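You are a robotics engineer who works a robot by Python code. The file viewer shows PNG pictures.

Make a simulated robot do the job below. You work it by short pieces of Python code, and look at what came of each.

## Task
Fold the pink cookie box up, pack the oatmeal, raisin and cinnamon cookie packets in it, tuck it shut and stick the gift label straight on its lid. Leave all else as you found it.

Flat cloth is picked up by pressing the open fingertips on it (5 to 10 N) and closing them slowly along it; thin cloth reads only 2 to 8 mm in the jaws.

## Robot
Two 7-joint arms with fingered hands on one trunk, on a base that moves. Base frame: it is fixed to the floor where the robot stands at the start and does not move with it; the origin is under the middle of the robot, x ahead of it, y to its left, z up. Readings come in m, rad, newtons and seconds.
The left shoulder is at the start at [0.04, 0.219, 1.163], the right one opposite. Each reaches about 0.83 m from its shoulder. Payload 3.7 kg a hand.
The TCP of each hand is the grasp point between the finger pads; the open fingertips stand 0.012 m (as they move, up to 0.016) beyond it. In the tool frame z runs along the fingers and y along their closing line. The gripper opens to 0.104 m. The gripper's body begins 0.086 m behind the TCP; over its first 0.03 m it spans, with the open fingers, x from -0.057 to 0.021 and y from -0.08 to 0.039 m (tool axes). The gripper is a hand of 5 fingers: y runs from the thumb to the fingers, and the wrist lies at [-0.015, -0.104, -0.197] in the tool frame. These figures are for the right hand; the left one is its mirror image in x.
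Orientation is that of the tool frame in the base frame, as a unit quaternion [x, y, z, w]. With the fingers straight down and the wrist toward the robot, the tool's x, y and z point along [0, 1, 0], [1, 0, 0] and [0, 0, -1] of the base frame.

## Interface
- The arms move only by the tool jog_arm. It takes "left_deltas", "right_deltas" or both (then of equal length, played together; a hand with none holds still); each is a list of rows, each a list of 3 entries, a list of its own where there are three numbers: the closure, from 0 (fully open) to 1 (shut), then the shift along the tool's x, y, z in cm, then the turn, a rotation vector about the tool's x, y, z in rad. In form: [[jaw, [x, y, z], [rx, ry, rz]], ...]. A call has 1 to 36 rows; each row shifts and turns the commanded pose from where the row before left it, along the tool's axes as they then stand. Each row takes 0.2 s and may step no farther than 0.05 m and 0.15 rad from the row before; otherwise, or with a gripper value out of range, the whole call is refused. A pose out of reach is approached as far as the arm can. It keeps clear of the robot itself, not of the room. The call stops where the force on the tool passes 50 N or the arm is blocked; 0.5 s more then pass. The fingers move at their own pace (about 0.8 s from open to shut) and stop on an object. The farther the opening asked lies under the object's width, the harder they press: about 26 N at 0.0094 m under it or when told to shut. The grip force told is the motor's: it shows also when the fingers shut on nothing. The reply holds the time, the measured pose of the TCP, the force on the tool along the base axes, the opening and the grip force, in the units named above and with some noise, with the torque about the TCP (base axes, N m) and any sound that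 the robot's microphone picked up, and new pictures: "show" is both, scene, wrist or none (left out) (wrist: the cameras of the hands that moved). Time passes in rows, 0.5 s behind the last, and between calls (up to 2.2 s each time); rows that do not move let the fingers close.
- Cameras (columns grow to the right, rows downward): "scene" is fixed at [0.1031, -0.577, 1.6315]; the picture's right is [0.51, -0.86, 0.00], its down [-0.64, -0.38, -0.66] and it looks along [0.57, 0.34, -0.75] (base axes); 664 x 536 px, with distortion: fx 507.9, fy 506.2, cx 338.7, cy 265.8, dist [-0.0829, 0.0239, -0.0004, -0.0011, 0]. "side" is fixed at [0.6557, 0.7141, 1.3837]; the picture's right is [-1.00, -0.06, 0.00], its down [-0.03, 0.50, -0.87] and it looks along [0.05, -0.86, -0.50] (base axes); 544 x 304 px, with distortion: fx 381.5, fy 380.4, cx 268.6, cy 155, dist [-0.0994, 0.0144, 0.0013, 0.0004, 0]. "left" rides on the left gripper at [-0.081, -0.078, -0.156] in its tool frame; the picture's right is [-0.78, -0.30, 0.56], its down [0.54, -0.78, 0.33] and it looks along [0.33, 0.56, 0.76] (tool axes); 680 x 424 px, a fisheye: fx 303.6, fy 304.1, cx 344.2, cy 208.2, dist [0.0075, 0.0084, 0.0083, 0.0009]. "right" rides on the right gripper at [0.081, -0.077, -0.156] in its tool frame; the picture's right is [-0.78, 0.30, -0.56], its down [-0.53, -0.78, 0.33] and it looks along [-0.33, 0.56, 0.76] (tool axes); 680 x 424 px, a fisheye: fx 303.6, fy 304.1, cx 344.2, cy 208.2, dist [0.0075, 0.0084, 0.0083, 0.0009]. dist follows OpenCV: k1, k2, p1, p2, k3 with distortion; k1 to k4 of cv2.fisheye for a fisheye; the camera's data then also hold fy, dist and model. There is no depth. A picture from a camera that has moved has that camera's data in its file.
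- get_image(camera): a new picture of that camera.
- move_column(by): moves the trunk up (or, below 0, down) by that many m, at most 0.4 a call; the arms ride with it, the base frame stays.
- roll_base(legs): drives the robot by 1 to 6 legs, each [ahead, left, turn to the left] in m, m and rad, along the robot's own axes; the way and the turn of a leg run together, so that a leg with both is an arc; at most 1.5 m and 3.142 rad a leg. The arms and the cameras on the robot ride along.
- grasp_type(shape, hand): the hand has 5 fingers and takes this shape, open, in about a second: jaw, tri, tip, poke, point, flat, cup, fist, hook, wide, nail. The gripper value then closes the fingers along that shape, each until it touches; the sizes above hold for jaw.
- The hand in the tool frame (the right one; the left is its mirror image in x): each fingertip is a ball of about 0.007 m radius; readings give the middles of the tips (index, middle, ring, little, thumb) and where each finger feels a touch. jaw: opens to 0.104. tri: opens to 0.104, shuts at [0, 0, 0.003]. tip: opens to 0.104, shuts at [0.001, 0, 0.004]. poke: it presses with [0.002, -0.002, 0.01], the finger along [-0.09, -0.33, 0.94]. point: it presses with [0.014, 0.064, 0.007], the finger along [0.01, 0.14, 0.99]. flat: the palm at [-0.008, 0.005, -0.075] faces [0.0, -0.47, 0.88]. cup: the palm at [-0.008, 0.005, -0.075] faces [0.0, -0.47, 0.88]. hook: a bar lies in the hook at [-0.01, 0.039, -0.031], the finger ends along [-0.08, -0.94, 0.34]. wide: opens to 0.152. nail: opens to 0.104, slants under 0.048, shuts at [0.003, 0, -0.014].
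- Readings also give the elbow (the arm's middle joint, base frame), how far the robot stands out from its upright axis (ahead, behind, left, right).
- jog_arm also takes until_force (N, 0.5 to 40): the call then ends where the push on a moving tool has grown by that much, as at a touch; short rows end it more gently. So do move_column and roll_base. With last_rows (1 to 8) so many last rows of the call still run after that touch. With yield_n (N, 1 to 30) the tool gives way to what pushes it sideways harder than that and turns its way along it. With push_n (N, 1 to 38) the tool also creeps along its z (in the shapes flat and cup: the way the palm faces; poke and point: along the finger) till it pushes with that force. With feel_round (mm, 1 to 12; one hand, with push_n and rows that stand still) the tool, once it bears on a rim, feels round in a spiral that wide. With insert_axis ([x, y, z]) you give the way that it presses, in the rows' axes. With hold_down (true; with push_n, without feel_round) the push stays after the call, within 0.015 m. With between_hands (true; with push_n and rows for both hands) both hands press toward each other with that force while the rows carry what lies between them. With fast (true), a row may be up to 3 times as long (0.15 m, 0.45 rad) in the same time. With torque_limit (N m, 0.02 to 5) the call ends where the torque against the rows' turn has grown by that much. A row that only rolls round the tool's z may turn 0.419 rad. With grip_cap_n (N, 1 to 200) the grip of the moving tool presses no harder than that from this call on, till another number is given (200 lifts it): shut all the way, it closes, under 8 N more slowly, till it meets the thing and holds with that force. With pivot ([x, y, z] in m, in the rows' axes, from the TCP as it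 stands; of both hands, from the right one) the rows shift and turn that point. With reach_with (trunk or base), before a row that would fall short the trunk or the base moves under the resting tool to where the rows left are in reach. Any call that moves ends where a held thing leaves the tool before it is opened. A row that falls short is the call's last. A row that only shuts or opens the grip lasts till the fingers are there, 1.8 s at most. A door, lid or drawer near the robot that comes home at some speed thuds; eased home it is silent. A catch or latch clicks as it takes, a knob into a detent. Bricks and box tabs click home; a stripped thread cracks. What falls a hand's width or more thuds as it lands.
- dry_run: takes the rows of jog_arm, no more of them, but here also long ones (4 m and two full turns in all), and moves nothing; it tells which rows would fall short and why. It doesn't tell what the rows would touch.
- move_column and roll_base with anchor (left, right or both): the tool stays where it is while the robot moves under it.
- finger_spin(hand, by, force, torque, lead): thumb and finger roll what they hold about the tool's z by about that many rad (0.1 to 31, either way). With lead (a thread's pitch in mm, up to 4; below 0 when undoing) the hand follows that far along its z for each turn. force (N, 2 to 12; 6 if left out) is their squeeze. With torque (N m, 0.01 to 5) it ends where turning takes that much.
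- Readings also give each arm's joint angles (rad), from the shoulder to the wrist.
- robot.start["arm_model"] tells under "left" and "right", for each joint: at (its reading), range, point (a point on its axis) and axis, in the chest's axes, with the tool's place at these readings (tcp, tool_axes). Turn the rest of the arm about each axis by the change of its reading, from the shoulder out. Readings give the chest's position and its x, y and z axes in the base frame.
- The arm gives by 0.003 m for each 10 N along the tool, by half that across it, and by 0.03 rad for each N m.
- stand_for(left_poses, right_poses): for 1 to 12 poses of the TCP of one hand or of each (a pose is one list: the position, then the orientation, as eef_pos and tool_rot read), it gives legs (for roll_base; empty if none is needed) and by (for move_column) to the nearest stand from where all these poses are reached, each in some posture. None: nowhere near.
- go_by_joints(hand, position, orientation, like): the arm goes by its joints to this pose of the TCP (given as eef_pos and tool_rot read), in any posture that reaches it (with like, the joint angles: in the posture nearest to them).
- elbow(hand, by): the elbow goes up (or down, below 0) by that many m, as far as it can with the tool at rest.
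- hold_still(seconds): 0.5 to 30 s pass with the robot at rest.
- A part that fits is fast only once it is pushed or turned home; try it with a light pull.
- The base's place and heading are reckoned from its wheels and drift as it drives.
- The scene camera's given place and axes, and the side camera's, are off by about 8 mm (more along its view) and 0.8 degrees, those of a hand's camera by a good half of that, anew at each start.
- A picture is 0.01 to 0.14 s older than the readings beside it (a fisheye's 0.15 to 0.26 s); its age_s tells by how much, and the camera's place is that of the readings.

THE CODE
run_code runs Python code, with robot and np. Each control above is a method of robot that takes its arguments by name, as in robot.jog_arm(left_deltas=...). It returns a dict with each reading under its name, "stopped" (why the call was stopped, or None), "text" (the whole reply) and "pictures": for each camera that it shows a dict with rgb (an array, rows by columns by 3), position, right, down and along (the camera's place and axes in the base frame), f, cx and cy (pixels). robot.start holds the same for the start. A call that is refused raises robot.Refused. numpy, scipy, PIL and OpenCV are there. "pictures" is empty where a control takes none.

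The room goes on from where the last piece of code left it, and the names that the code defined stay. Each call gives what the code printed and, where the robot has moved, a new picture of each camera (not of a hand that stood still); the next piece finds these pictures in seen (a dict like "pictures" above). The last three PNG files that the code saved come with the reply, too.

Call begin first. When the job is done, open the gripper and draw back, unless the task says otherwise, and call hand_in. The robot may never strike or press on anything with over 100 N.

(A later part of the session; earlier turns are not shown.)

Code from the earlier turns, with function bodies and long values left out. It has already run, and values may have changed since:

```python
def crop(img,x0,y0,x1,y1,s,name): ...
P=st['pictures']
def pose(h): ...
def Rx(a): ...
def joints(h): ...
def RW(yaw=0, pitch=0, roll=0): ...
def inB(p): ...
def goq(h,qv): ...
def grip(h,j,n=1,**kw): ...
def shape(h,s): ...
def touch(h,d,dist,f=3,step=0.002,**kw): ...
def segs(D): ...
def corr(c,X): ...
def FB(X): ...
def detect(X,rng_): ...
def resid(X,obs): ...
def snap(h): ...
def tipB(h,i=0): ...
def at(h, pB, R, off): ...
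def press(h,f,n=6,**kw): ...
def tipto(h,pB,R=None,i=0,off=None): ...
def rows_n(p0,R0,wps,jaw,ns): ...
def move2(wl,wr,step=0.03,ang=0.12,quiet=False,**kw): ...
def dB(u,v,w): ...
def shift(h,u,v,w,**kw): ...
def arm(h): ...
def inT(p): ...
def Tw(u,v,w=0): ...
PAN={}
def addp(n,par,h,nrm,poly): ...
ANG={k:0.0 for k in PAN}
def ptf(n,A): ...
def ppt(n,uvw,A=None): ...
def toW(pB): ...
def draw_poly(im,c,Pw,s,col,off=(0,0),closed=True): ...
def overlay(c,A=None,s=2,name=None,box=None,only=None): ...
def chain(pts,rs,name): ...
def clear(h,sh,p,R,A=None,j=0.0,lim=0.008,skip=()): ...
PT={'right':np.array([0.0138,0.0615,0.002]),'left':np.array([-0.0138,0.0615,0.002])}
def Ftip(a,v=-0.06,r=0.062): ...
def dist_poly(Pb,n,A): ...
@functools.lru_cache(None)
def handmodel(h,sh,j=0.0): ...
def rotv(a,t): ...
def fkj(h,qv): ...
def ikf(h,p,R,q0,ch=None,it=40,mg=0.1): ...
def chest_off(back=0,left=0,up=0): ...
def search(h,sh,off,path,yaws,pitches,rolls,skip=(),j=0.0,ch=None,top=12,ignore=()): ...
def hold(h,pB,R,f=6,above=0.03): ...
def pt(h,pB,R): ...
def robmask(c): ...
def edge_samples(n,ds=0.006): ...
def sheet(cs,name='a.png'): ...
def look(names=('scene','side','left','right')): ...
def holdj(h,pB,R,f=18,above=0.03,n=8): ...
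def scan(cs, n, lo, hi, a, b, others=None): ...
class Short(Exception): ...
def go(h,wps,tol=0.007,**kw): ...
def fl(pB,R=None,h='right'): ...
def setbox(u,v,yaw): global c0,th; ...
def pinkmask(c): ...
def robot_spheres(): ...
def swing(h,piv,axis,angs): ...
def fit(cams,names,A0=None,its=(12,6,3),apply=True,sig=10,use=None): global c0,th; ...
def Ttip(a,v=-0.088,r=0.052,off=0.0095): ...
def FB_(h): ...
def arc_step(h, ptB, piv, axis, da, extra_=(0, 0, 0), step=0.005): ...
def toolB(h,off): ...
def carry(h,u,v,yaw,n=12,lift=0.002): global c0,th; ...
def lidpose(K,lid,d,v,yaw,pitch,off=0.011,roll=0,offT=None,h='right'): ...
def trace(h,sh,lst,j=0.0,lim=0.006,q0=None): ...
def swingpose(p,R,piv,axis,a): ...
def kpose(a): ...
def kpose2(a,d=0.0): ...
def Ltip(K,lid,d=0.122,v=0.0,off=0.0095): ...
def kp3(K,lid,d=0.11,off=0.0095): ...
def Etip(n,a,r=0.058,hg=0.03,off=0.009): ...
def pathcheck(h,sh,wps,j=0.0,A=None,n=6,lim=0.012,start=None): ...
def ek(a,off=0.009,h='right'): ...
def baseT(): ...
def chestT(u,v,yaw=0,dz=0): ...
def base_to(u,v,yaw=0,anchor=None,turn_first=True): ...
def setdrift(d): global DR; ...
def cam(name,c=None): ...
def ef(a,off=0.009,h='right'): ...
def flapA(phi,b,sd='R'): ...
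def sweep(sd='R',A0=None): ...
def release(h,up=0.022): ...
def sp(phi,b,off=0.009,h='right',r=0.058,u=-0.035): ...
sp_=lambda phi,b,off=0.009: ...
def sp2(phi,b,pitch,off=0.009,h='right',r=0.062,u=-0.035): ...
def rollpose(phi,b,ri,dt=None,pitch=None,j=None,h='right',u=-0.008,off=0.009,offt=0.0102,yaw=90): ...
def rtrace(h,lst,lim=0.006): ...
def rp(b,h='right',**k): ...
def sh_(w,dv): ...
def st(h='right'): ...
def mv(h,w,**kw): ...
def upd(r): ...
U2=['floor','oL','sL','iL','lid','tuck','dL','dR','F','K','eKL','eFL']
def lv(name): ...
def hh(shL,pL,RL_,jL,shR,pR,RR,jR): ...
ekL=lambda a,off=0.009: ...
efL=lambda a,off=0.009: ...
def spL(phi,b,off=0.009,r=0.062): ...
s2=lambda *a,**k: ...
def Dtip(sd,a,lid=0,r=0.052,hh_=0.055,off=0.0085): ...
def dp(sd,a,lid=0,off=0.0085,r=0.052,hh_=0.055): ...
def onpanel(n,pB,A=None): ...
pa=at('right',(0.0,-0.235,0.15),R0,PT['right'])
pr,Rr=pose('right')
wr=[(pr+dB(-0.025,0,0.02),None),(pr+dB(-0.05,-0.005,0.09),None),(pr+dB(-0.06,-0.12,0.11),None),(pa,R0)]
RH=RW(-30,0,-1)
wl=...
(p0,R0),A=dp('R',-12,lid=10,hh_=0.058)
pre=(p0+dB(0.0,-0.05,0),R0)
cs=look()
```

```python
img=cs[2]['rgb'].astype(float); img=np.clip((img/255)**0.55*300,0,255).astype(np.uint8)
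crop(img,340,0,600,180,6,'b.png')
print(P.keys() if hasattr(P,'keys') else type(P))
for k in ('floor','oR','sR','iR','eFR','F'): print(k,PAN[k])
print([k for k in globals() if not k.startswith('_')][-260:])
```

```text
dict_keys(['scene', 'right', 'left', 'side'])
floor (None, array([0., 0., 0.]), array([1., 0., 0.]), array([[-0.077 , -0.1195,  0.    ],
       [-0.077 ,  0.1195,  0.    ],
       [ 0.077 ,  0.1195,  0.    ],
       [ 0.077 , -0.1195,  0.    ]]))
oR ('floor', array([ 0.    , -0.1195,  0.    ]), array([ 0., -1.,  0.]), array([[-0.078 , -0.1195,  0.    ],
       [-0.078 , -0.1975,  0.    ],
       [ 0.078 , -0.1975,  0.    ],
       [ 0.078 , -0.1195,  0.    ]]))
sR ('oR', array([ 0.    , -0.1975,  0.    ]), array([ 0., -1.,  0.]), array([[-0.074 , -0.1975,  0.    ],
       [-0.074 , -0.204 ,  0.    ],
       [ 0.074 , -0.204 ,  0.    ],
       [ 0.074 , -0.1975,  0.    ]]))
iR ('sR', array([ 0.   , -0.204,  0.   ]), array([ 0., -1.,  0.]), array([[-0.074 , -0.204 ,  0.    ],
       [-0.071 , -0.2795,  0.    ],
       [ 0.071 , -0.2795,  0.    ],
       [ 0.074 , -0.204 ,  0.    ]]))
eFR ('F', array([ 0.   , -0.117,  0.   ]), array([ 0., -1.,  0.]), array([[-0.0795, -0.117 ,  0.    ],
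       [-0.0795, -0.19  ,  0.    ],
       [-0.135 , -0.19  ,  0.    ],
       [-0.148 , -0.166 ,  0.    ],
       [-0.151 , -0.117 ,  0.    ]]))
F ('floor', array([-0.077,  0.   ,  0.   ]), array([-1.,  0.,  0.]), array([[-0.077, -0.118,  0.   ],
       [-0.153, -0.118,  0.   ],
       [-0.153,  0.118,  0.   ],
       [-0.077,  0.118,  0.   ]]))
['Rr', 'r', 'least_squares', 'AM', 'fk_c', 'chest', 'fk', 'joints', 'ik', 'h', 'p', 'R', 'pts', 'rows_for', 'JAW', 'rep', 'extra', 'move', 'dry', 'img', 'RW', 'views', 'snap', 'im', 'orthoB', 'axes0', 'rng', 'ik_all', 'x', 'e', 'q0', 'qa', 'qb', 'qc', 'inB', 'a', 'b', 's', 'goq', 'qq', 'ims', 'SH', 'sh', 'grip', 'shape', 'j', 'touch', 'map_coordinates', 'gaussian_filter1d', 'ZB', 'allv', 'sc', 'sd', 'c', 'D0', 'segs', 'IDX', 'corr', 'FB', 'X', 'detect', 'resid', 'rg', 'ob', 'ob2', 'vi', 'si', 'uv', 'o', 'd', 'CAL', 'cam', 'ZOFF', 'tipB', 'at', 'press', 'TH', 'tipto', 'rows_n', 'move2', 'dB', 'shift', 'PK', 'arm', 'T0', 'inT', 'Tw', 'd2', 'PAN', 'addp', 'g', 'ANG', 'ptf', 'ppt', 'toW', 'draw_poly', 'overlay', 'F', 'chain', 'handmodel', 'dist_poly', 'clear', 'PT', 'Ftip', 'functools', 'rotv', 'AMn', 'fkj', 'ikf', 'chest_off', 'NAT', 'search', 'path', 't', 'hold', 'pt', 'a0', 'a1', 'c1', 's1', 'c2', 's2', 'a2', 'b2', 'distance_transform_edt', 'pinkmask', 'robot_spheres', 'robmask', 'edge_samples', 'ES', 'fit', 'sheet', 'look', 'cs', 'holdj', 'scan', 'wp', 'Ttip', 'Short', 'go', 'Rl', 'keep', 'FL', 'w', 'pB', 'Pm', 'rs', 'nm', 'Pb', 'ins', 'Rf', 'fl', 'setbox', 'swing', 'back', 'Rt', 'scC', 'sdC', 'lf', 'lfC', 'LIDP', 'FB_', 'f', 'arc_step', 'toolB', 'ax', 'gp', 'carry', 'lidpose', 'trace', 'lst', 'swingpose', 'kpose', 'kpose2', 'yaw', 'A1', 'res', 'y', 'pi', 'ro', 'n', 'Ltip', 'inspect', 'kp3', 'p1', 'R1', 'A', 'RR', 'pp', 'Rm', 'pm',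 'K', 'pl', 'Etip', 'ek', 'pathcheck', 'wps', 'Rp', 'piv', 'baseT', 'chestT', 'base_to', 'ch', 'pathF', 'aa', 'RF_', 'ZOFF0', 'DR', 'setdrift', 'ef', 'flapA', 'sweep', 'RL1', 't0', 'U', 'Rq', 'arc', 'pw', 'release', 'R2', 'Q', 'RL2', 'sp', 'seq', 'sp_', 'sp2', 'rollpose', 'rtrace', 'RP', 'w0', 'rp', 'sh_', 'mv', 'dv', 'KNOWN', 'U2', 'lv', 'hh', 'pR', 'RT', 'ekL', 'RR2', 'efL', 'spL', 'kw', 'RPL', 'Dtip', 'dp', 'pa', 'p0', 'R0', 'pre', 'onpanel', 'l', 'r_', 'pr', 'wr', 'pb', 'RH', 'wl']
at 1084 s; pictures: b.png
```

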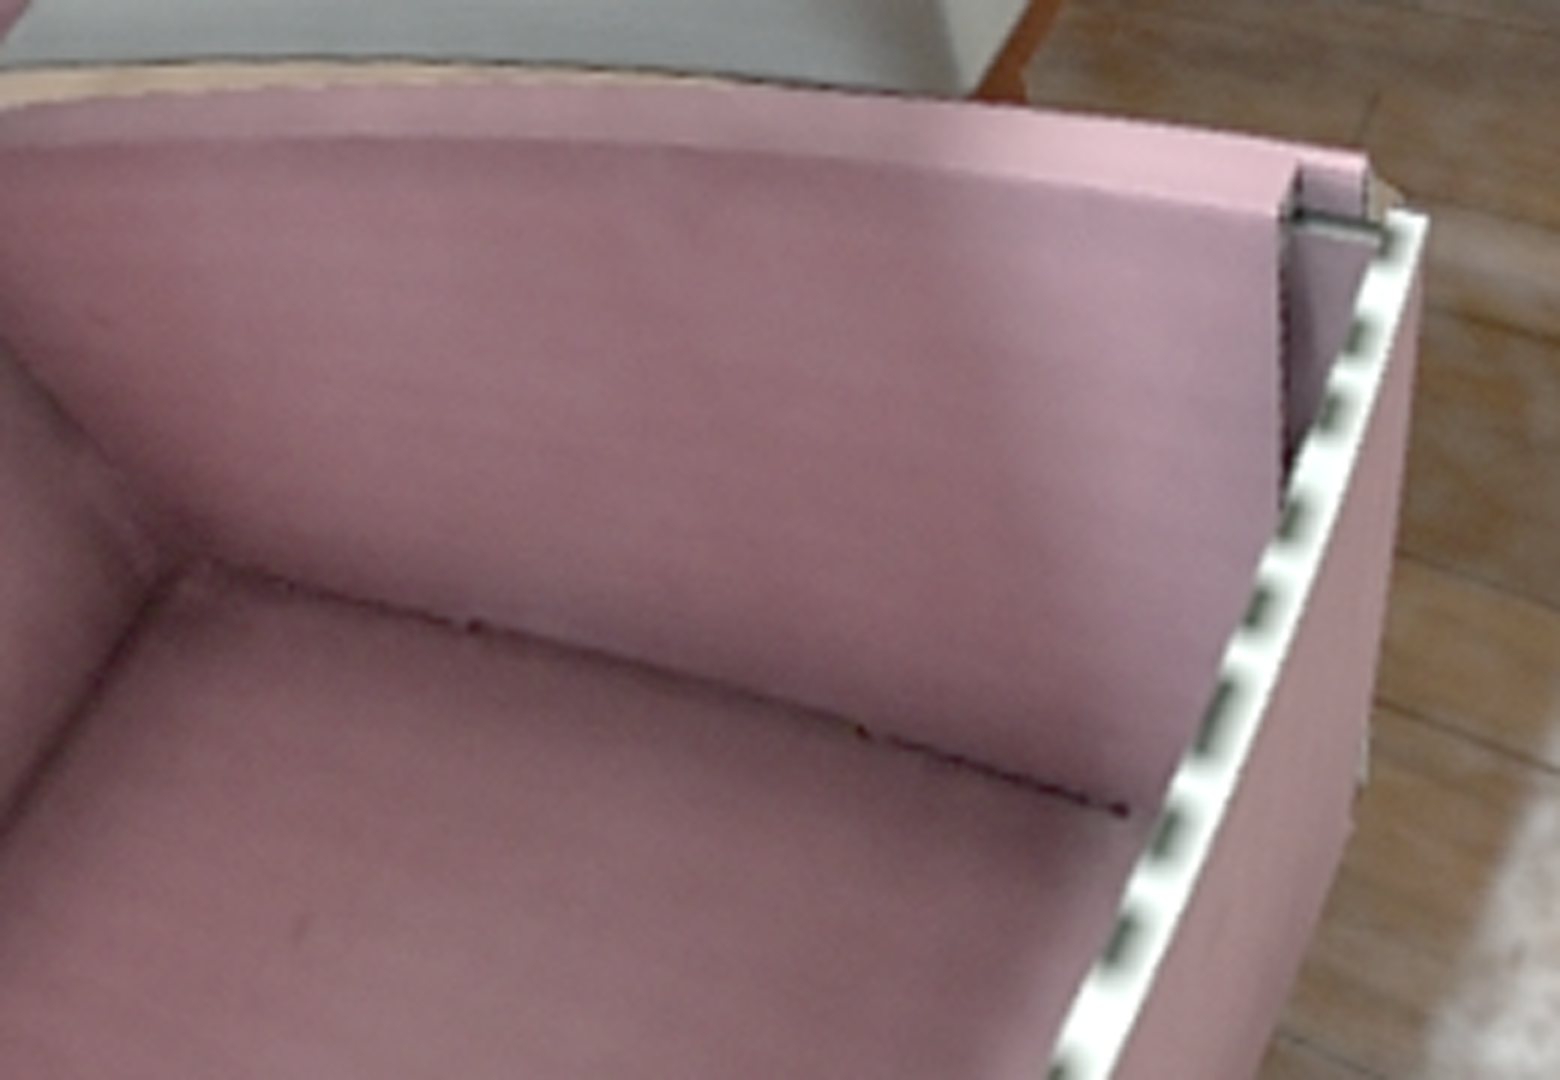

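```python
for a,l in ((62,19),(76,16),(90,15),(104,14),(116,13)):
    w,A=dp('R',a,lid=l,r=0.049,hh_=0.064,off=0.009); go('right',[w],step=0.01); print(a,FB_('right').round(2),tipB('right',0).round(4))
ANG['dR']=116; ANG['lid']=13
cs=look(); fit(cs[:4],['lid','dR'],use=U2); print((onpanel('dR',tipB('right',0))-[0.155,-0.109,0]).round(4)); sheet(cs,'b.png')
shift('right',0.003,-0.06,0,quiet=True,step=0.01)
ANG['dR']=84; ANG['lid']=10
cs=look(); fit(cs[:4],['lid','dR','dL','tuck'],use=U2); sheet(cs)
```

```text
62 [ 1.38 -2.07 -0.97] [ 0.0262 -0.1379  0.1301]
76 [ 0.87 -2.26 -0.26] [ 0.0244 -0.1307  0.1328]
90 [ 0.76 -1.62  0.15] [ 0.0208 -0.1195  0.1334]
104 [-0.4  -1.91  0.53] [ 0.0229 -0.1048  0.1344]
116 [ 0.07 -2.28 -0.31] [ 0.0232 -0.0972  0.1345]
Traceback (most recent call last):
  File "code151", line 4, in <module>
    cs=look(); fit(cs[:4],['lid','dR'],use=U2); print((onpanel('dR',tipB('right',0))-[0.155,-0.109,0]).round(4)); sheet(cs,'b.png')
  File "code29", line 83, in look
    upd(robot.hold_still(seconds=0.5)); return [cam(n) for n in names]
                                                ~~~^^^
  File "code85", line 7, in cam
    c=_cam(name,c); c['rob']=robot_spheres()
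  File "code16", line 5, in cam
    c=dict(c if c is not None else img(name)); c['hand']=name; return corr(c,CAL)
                                   ~~~^^^^^^
TypeError: 'numpy.ndarray' object is not callable
at 1091 s; pictures: scene, right, side
```

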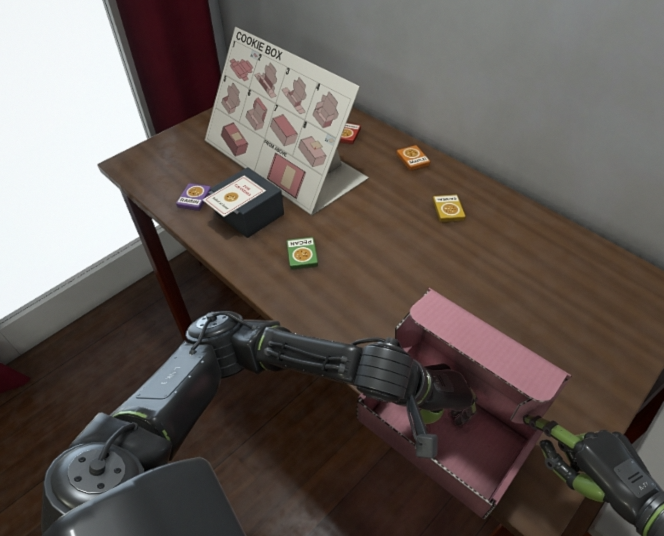

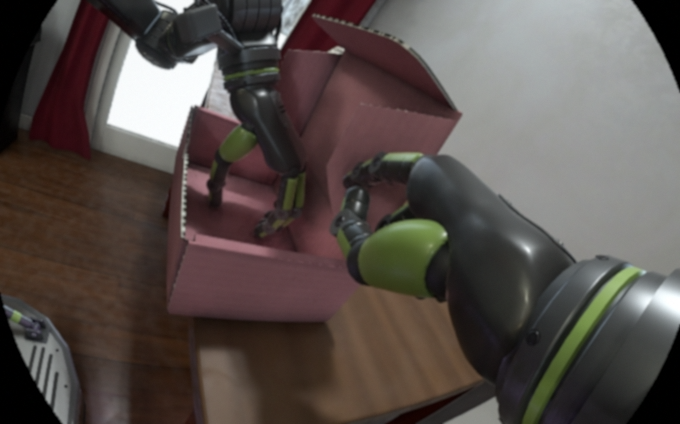

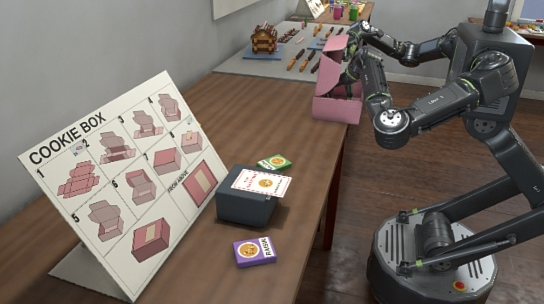

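```python
import linecache
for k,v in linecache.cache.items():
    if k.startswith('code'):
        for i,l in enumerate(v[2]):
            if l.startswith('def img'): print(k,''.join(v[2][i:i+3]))
def img(name): return robot.get_image(camera=name)['pictures'][name]
cs=look(); fit(cs[:4],['lid','dR'],use=U2); print((onpanel('dR',tipB('right',0))-[0.155,-0.109,0]).round(4)); sheet(cs,'b.png')
shift('right',0.003,-0.06,0,quiet=True,step=0.01)
ANG['dR']=84; ANG['lid']=10
cs=look(); fit(cs[:4],['lid','dR','dL','tuck'],use=U2); sheet(cs)
```

```text
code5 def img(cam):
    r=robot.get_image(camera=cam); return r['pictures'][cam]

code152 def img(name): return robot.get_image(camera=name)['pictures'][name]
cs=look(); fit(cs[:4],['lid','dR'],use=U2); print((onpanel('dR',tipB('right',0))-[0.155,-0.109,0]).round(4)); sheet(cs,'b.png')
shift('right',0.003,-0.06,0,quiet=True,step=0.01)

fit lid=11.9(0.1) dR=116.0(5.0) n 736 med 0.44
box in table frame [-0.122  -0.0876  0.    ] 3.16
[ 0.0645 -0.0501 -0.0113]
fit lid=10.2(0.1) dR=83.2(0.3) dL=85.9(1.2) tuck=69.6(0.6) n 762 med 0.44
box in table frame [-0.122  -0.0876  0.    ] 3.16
at 1094 s; pictures: scene, right, side, b.png, a.png
```

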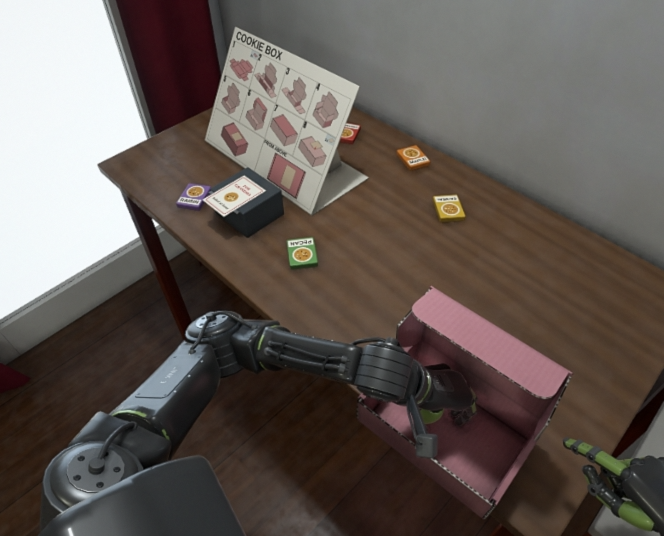

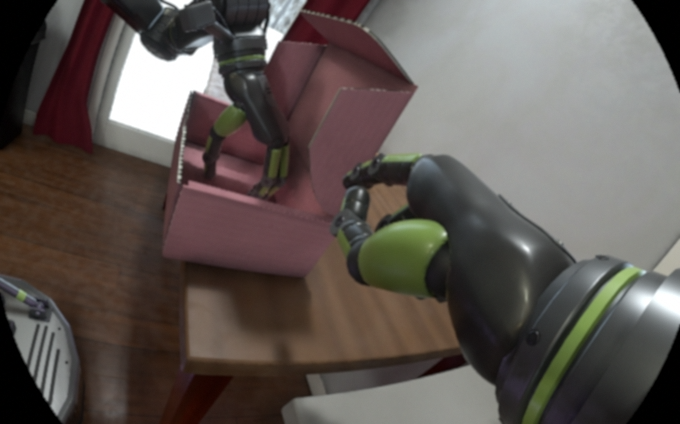

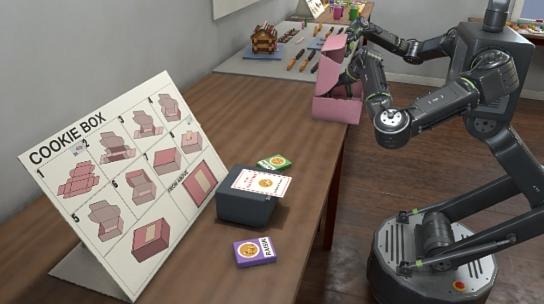

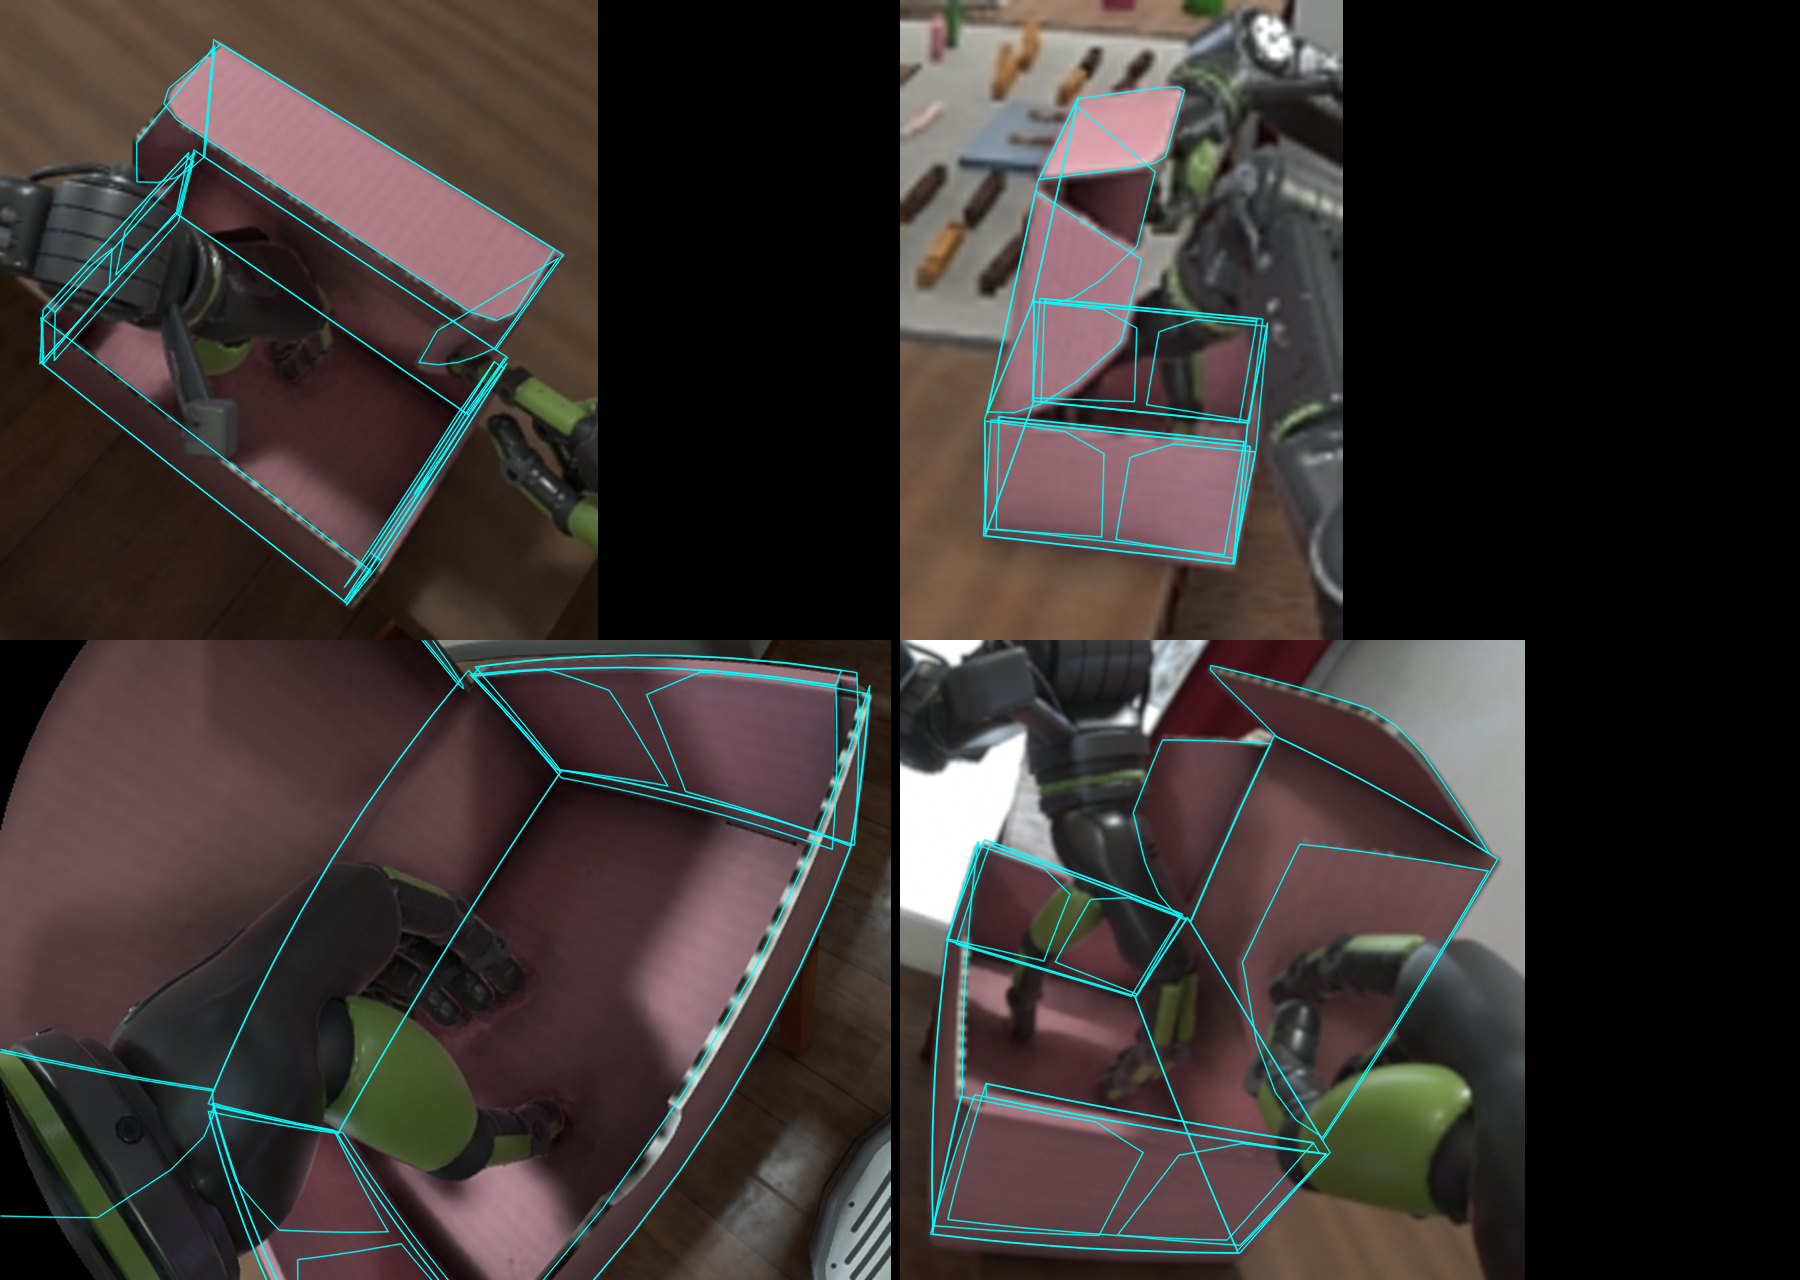

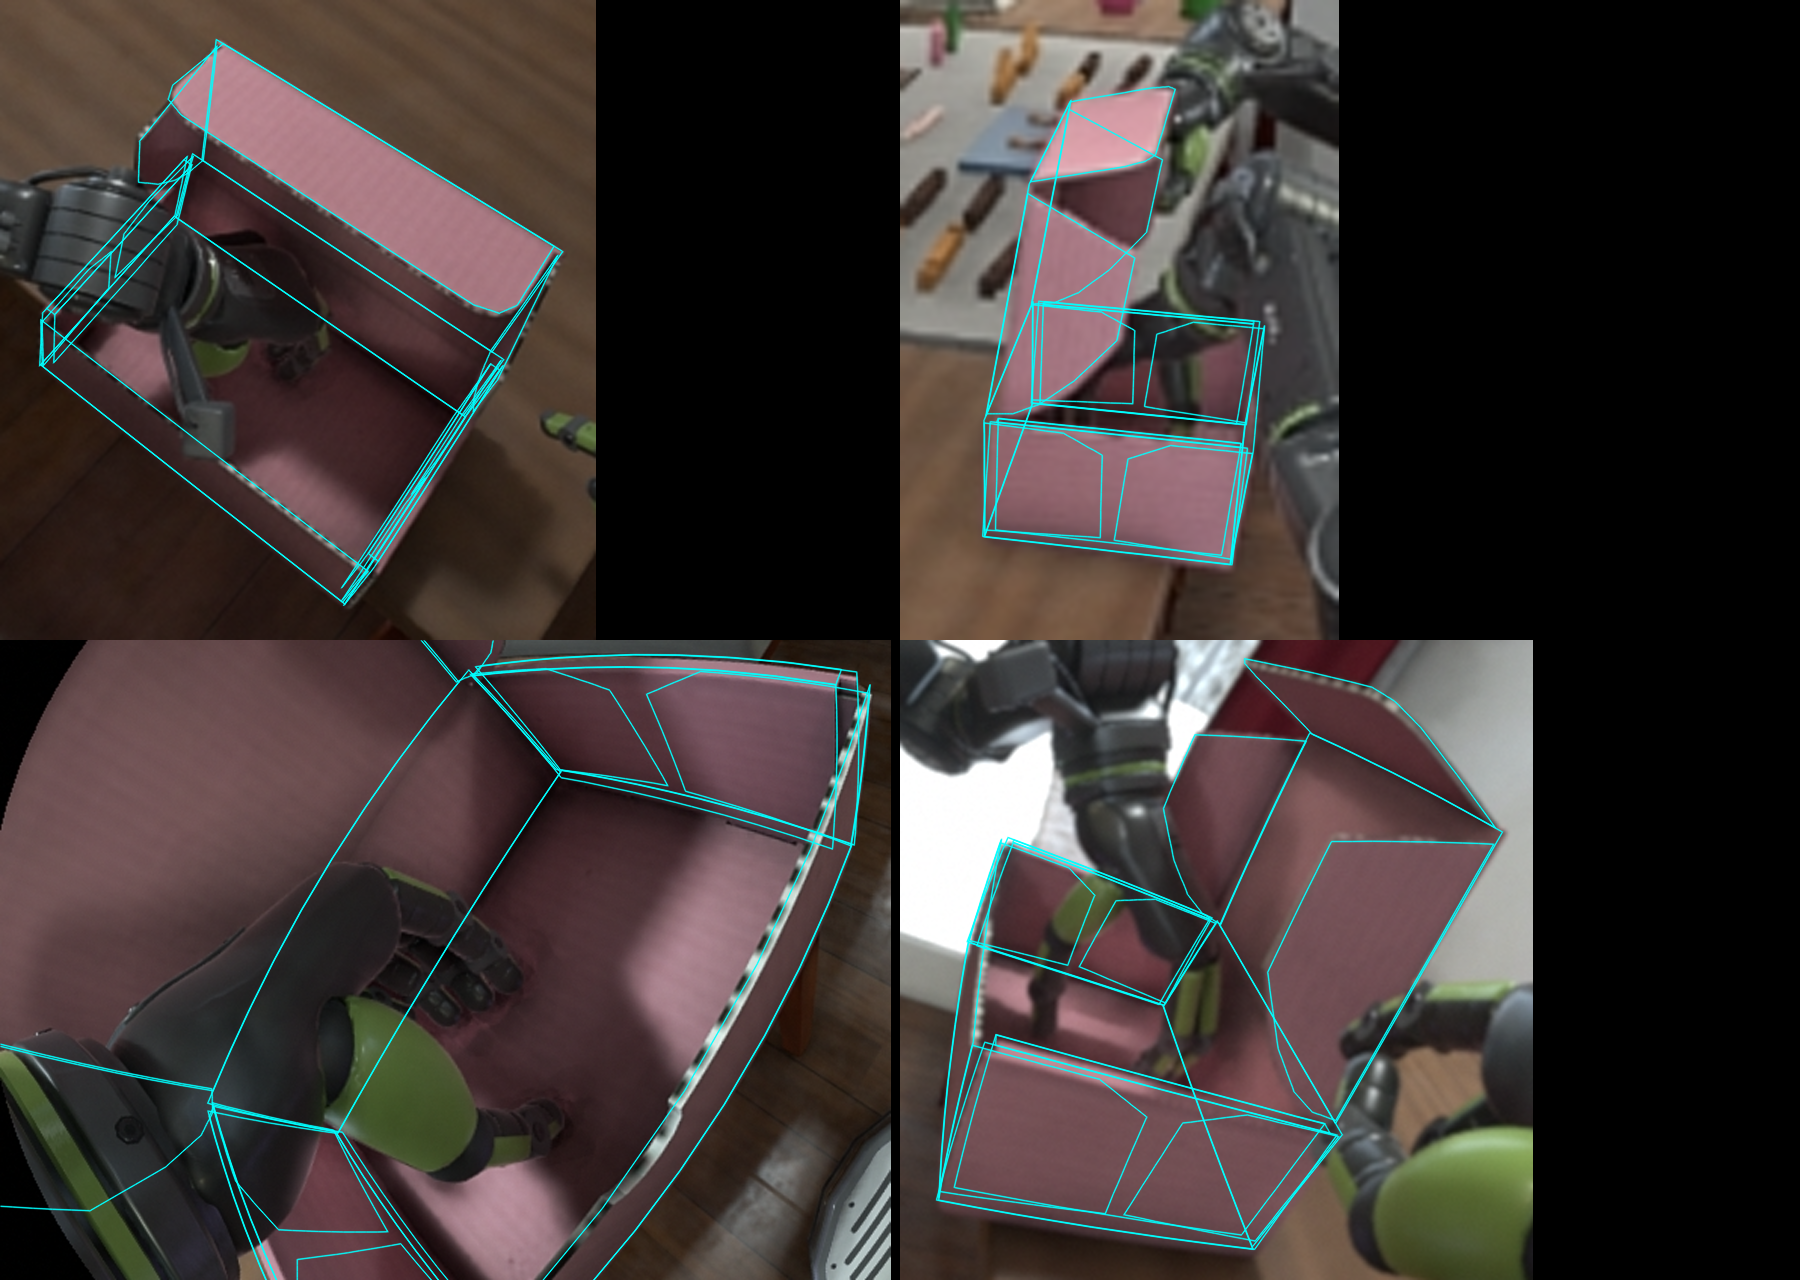

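```python
for a,l in ((95,11),(110,11),(121,11)):
    w,A=dp('R',a,lid=l,r=0.049,hh_=0.064,off=0.009); go('right',[w],step=0.012)
print(FB_('right').round(2),tipB('right',0).round(4))
shift('right',0.003,-0.06,0,quiet=True,step=0.01)
ANG['dR']=86
cs=look(); fit(cs[:4],['lid','dR'],use=U2)
for R in (RW(45,0,0),RW(60,5,0),RW(70,10,0)):
    w=pt('right',(-0.03,-0.1165,0.088),R); print(clear('right','point',*w,lim=0.025),ikf('right',*w,joints('right'))[1],hh('jaw',*pose('left'),0.55,'point',*w,0))
```

```text
[-0.52 -2.36 -0.08] [ 0.0283 -0.0906  0.1392]
fit lid=10.2(0.1) dR=91.4(1.0) n 794 med 0.46
box in table frame [-0.122  -0.0876  0.    ] 3.16
{'eFR': ('i2', 7), 'oR': ('i2', 3), 'sR': ('i2', 1), 'iR': ('i2', 3)} 0.000274679070011354 (101, 'palm0', 'i2')
{'eFR': ('i2', 7), 'oR': ('i2', 3), 'sR': ('i2', 1), 'iR': ('i2', 3)} 0.00018910058313569171 (101, 'palm0', 'i2')
{'eFR': ('i2', 7), 'oR': ('i2', 3), 'sR': ('i2', 1), 'iR': ('i2', 3)} 1.6037504072020363e-05 (101, 'palm0', 'i2')
at 1100 s; pictures: scene, right, side
```

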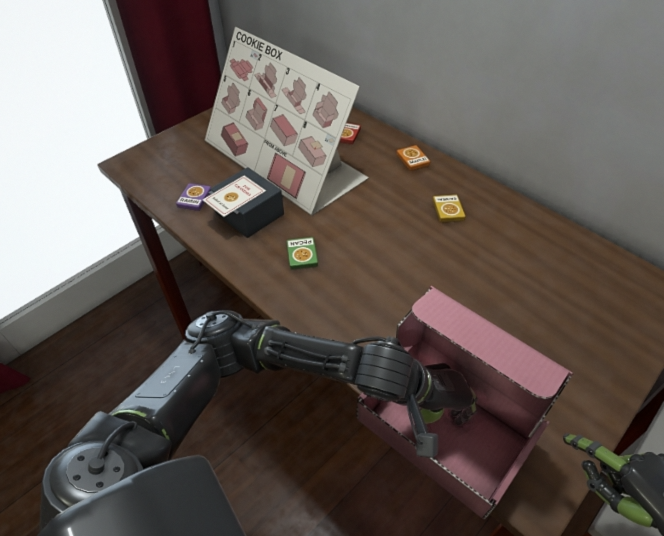

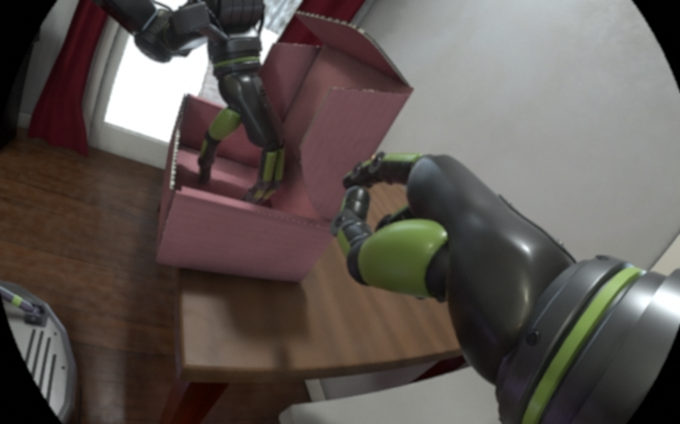

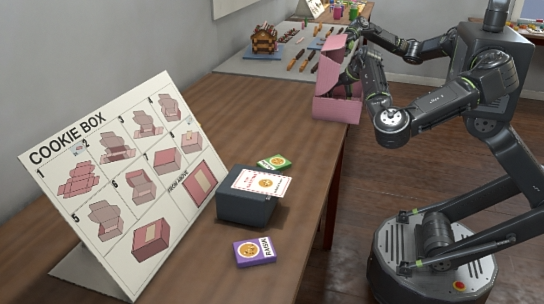

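```python
R=RW(45,-8,0)
w1=pt('right',(-0.035,-0.16,0.125),R); w2=pt('right',(-0.03,-0.1155,0.10),R)
pathcheck('right','point',[w1,w2],lim=0.02)
go('right',[w1,w2],tol=0.012); print(tipB('right',0))
for k in range(2):
    touch('right',[0,0,-1],0.03,3,quiet=True); st('right')
    for f in (10,17):
        r=upd(robot.jog_arm(right_deltas=[[0,[0,0,0],[0,0,0]]]*7,push_n=f,hold_down=True)); st('right')
    release('right',0.024); print(tipB('right',0))
```

```text
seg 0 {} ik 0.0001 [ 1.27  0.95 -0.77  2.07  1.56 -1.65  0.23]
 seg 1 {'oR': ('i2', 15), 'sR': ('i2', 14), 'eFR': ('i2', 19), 'iR': ('i2', 14)} ik 0.0002 [ 1.26  0.84 -0.85  2.1   1.45 -1.62  0.33]
[-0.0282 -0.1138  0.099 ]
  !! stopped in row 13 (right hand): the force on the tool changed by as much as was asked; the commanded pose now lies on the row's line, as far along as the tool got
F [0.3 1.9 1.4] gap 0.0 gf 0.1 tcp [-0.0626 -0.1674  0.0882] touch [[-0.027, -0.117, 0.076], None, None, None, None]
F [0.7 5.9 2.6] gap 0.0 gf 0.0 tcp [-0.0607 -0.1641  0.0744] touch [[-0.026, -0.113, 0.069], None, None, None, None]
F [-0.9  8.4 13.2] gap 0.0961 gf 0.1 tcp [-0.0624 -0.1621  0.0559] touch [[-0.031, -0.114, 0.072], None, None, None, [-0.048, -0.12, 0.074]]
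released right [-0.41  6.52 -2.77] [-0.0617 -0.1614  0.0682]
Traceback (most recent call last):
  File "code154", line 9, in <module>
    release('right',0.024); print(tipB('right',0))
    ~~~~~~~^^^^^^^^^^^^^^^
  File "code94", line 4, in release
    if np.linalg.norm(F)>1.5: raise Short('still loaded')
                              ^^^^^^^^^^^^^^^^^^^^^^^^^^^
Short: still loaded
at 1113 s; pictures: scene, right, side
```

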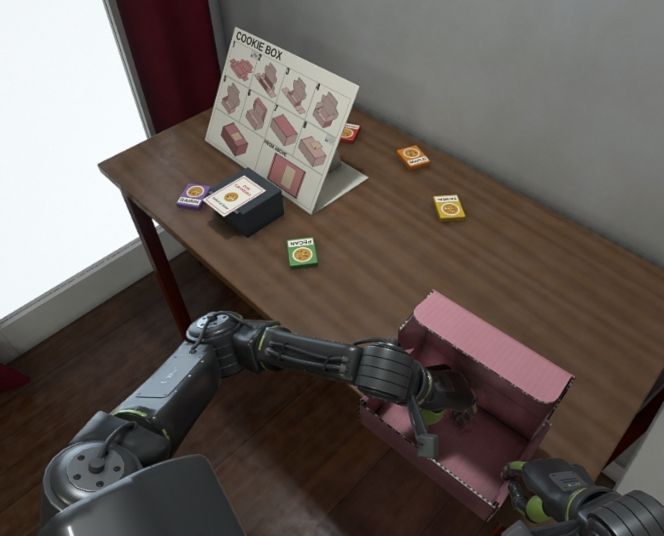

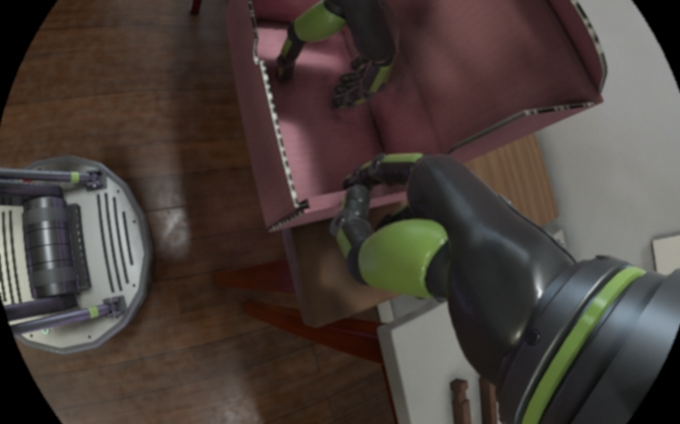

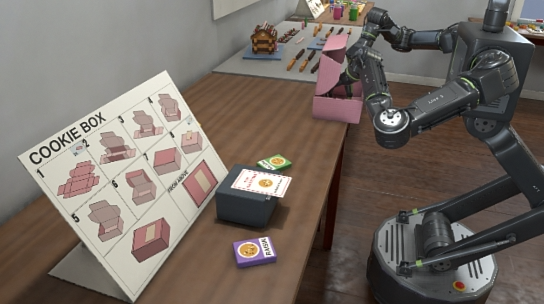

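```python
shift('right',0,0.007,0.004,quiet=True,step=0.003); st('right')
shift('right',0,0.0,0.035,quiet=True,step=0.008); st('right'); print(tipB('right',0))
cs=look(); fit(cs[:2],['u','v','yaw','lid','dR'],use=U2); sheet(cs)
def bright(a,g=0.55,k=300): return np.clip((a/255.)**g*k,0,255).astype(np.uint8)
crop(bright(cs[2]['rgb']),340,0,600,180,6,'b.png')
crop(bright(cs[3]['rgb']),180,0,480,240,5,'c.png')
```

```text
F [0.2 0.1 0.1] gap 0.0961 gf 0.0 tcp [-0.0583 -0.1611  0.0744] touch []
F [-0.1 -0.  -0.1] gap 0.0961 gf 0.1 tcp [-0.0612 -0.159   0.11  ] touch []
[-0.0273 -0.1045  0.1018]
fit u=-0.3(0.3) v=-5.2(0.3) yaw=0.1(0.1) lid=11.3(0.1) dR=91.7(1.3) n 451 med 0.5
box in table frame [-0.122  -0.0927  0.    ] 3.25
at 1118 s; pictures: scene, right, side, a.png, b.png, c.png
```

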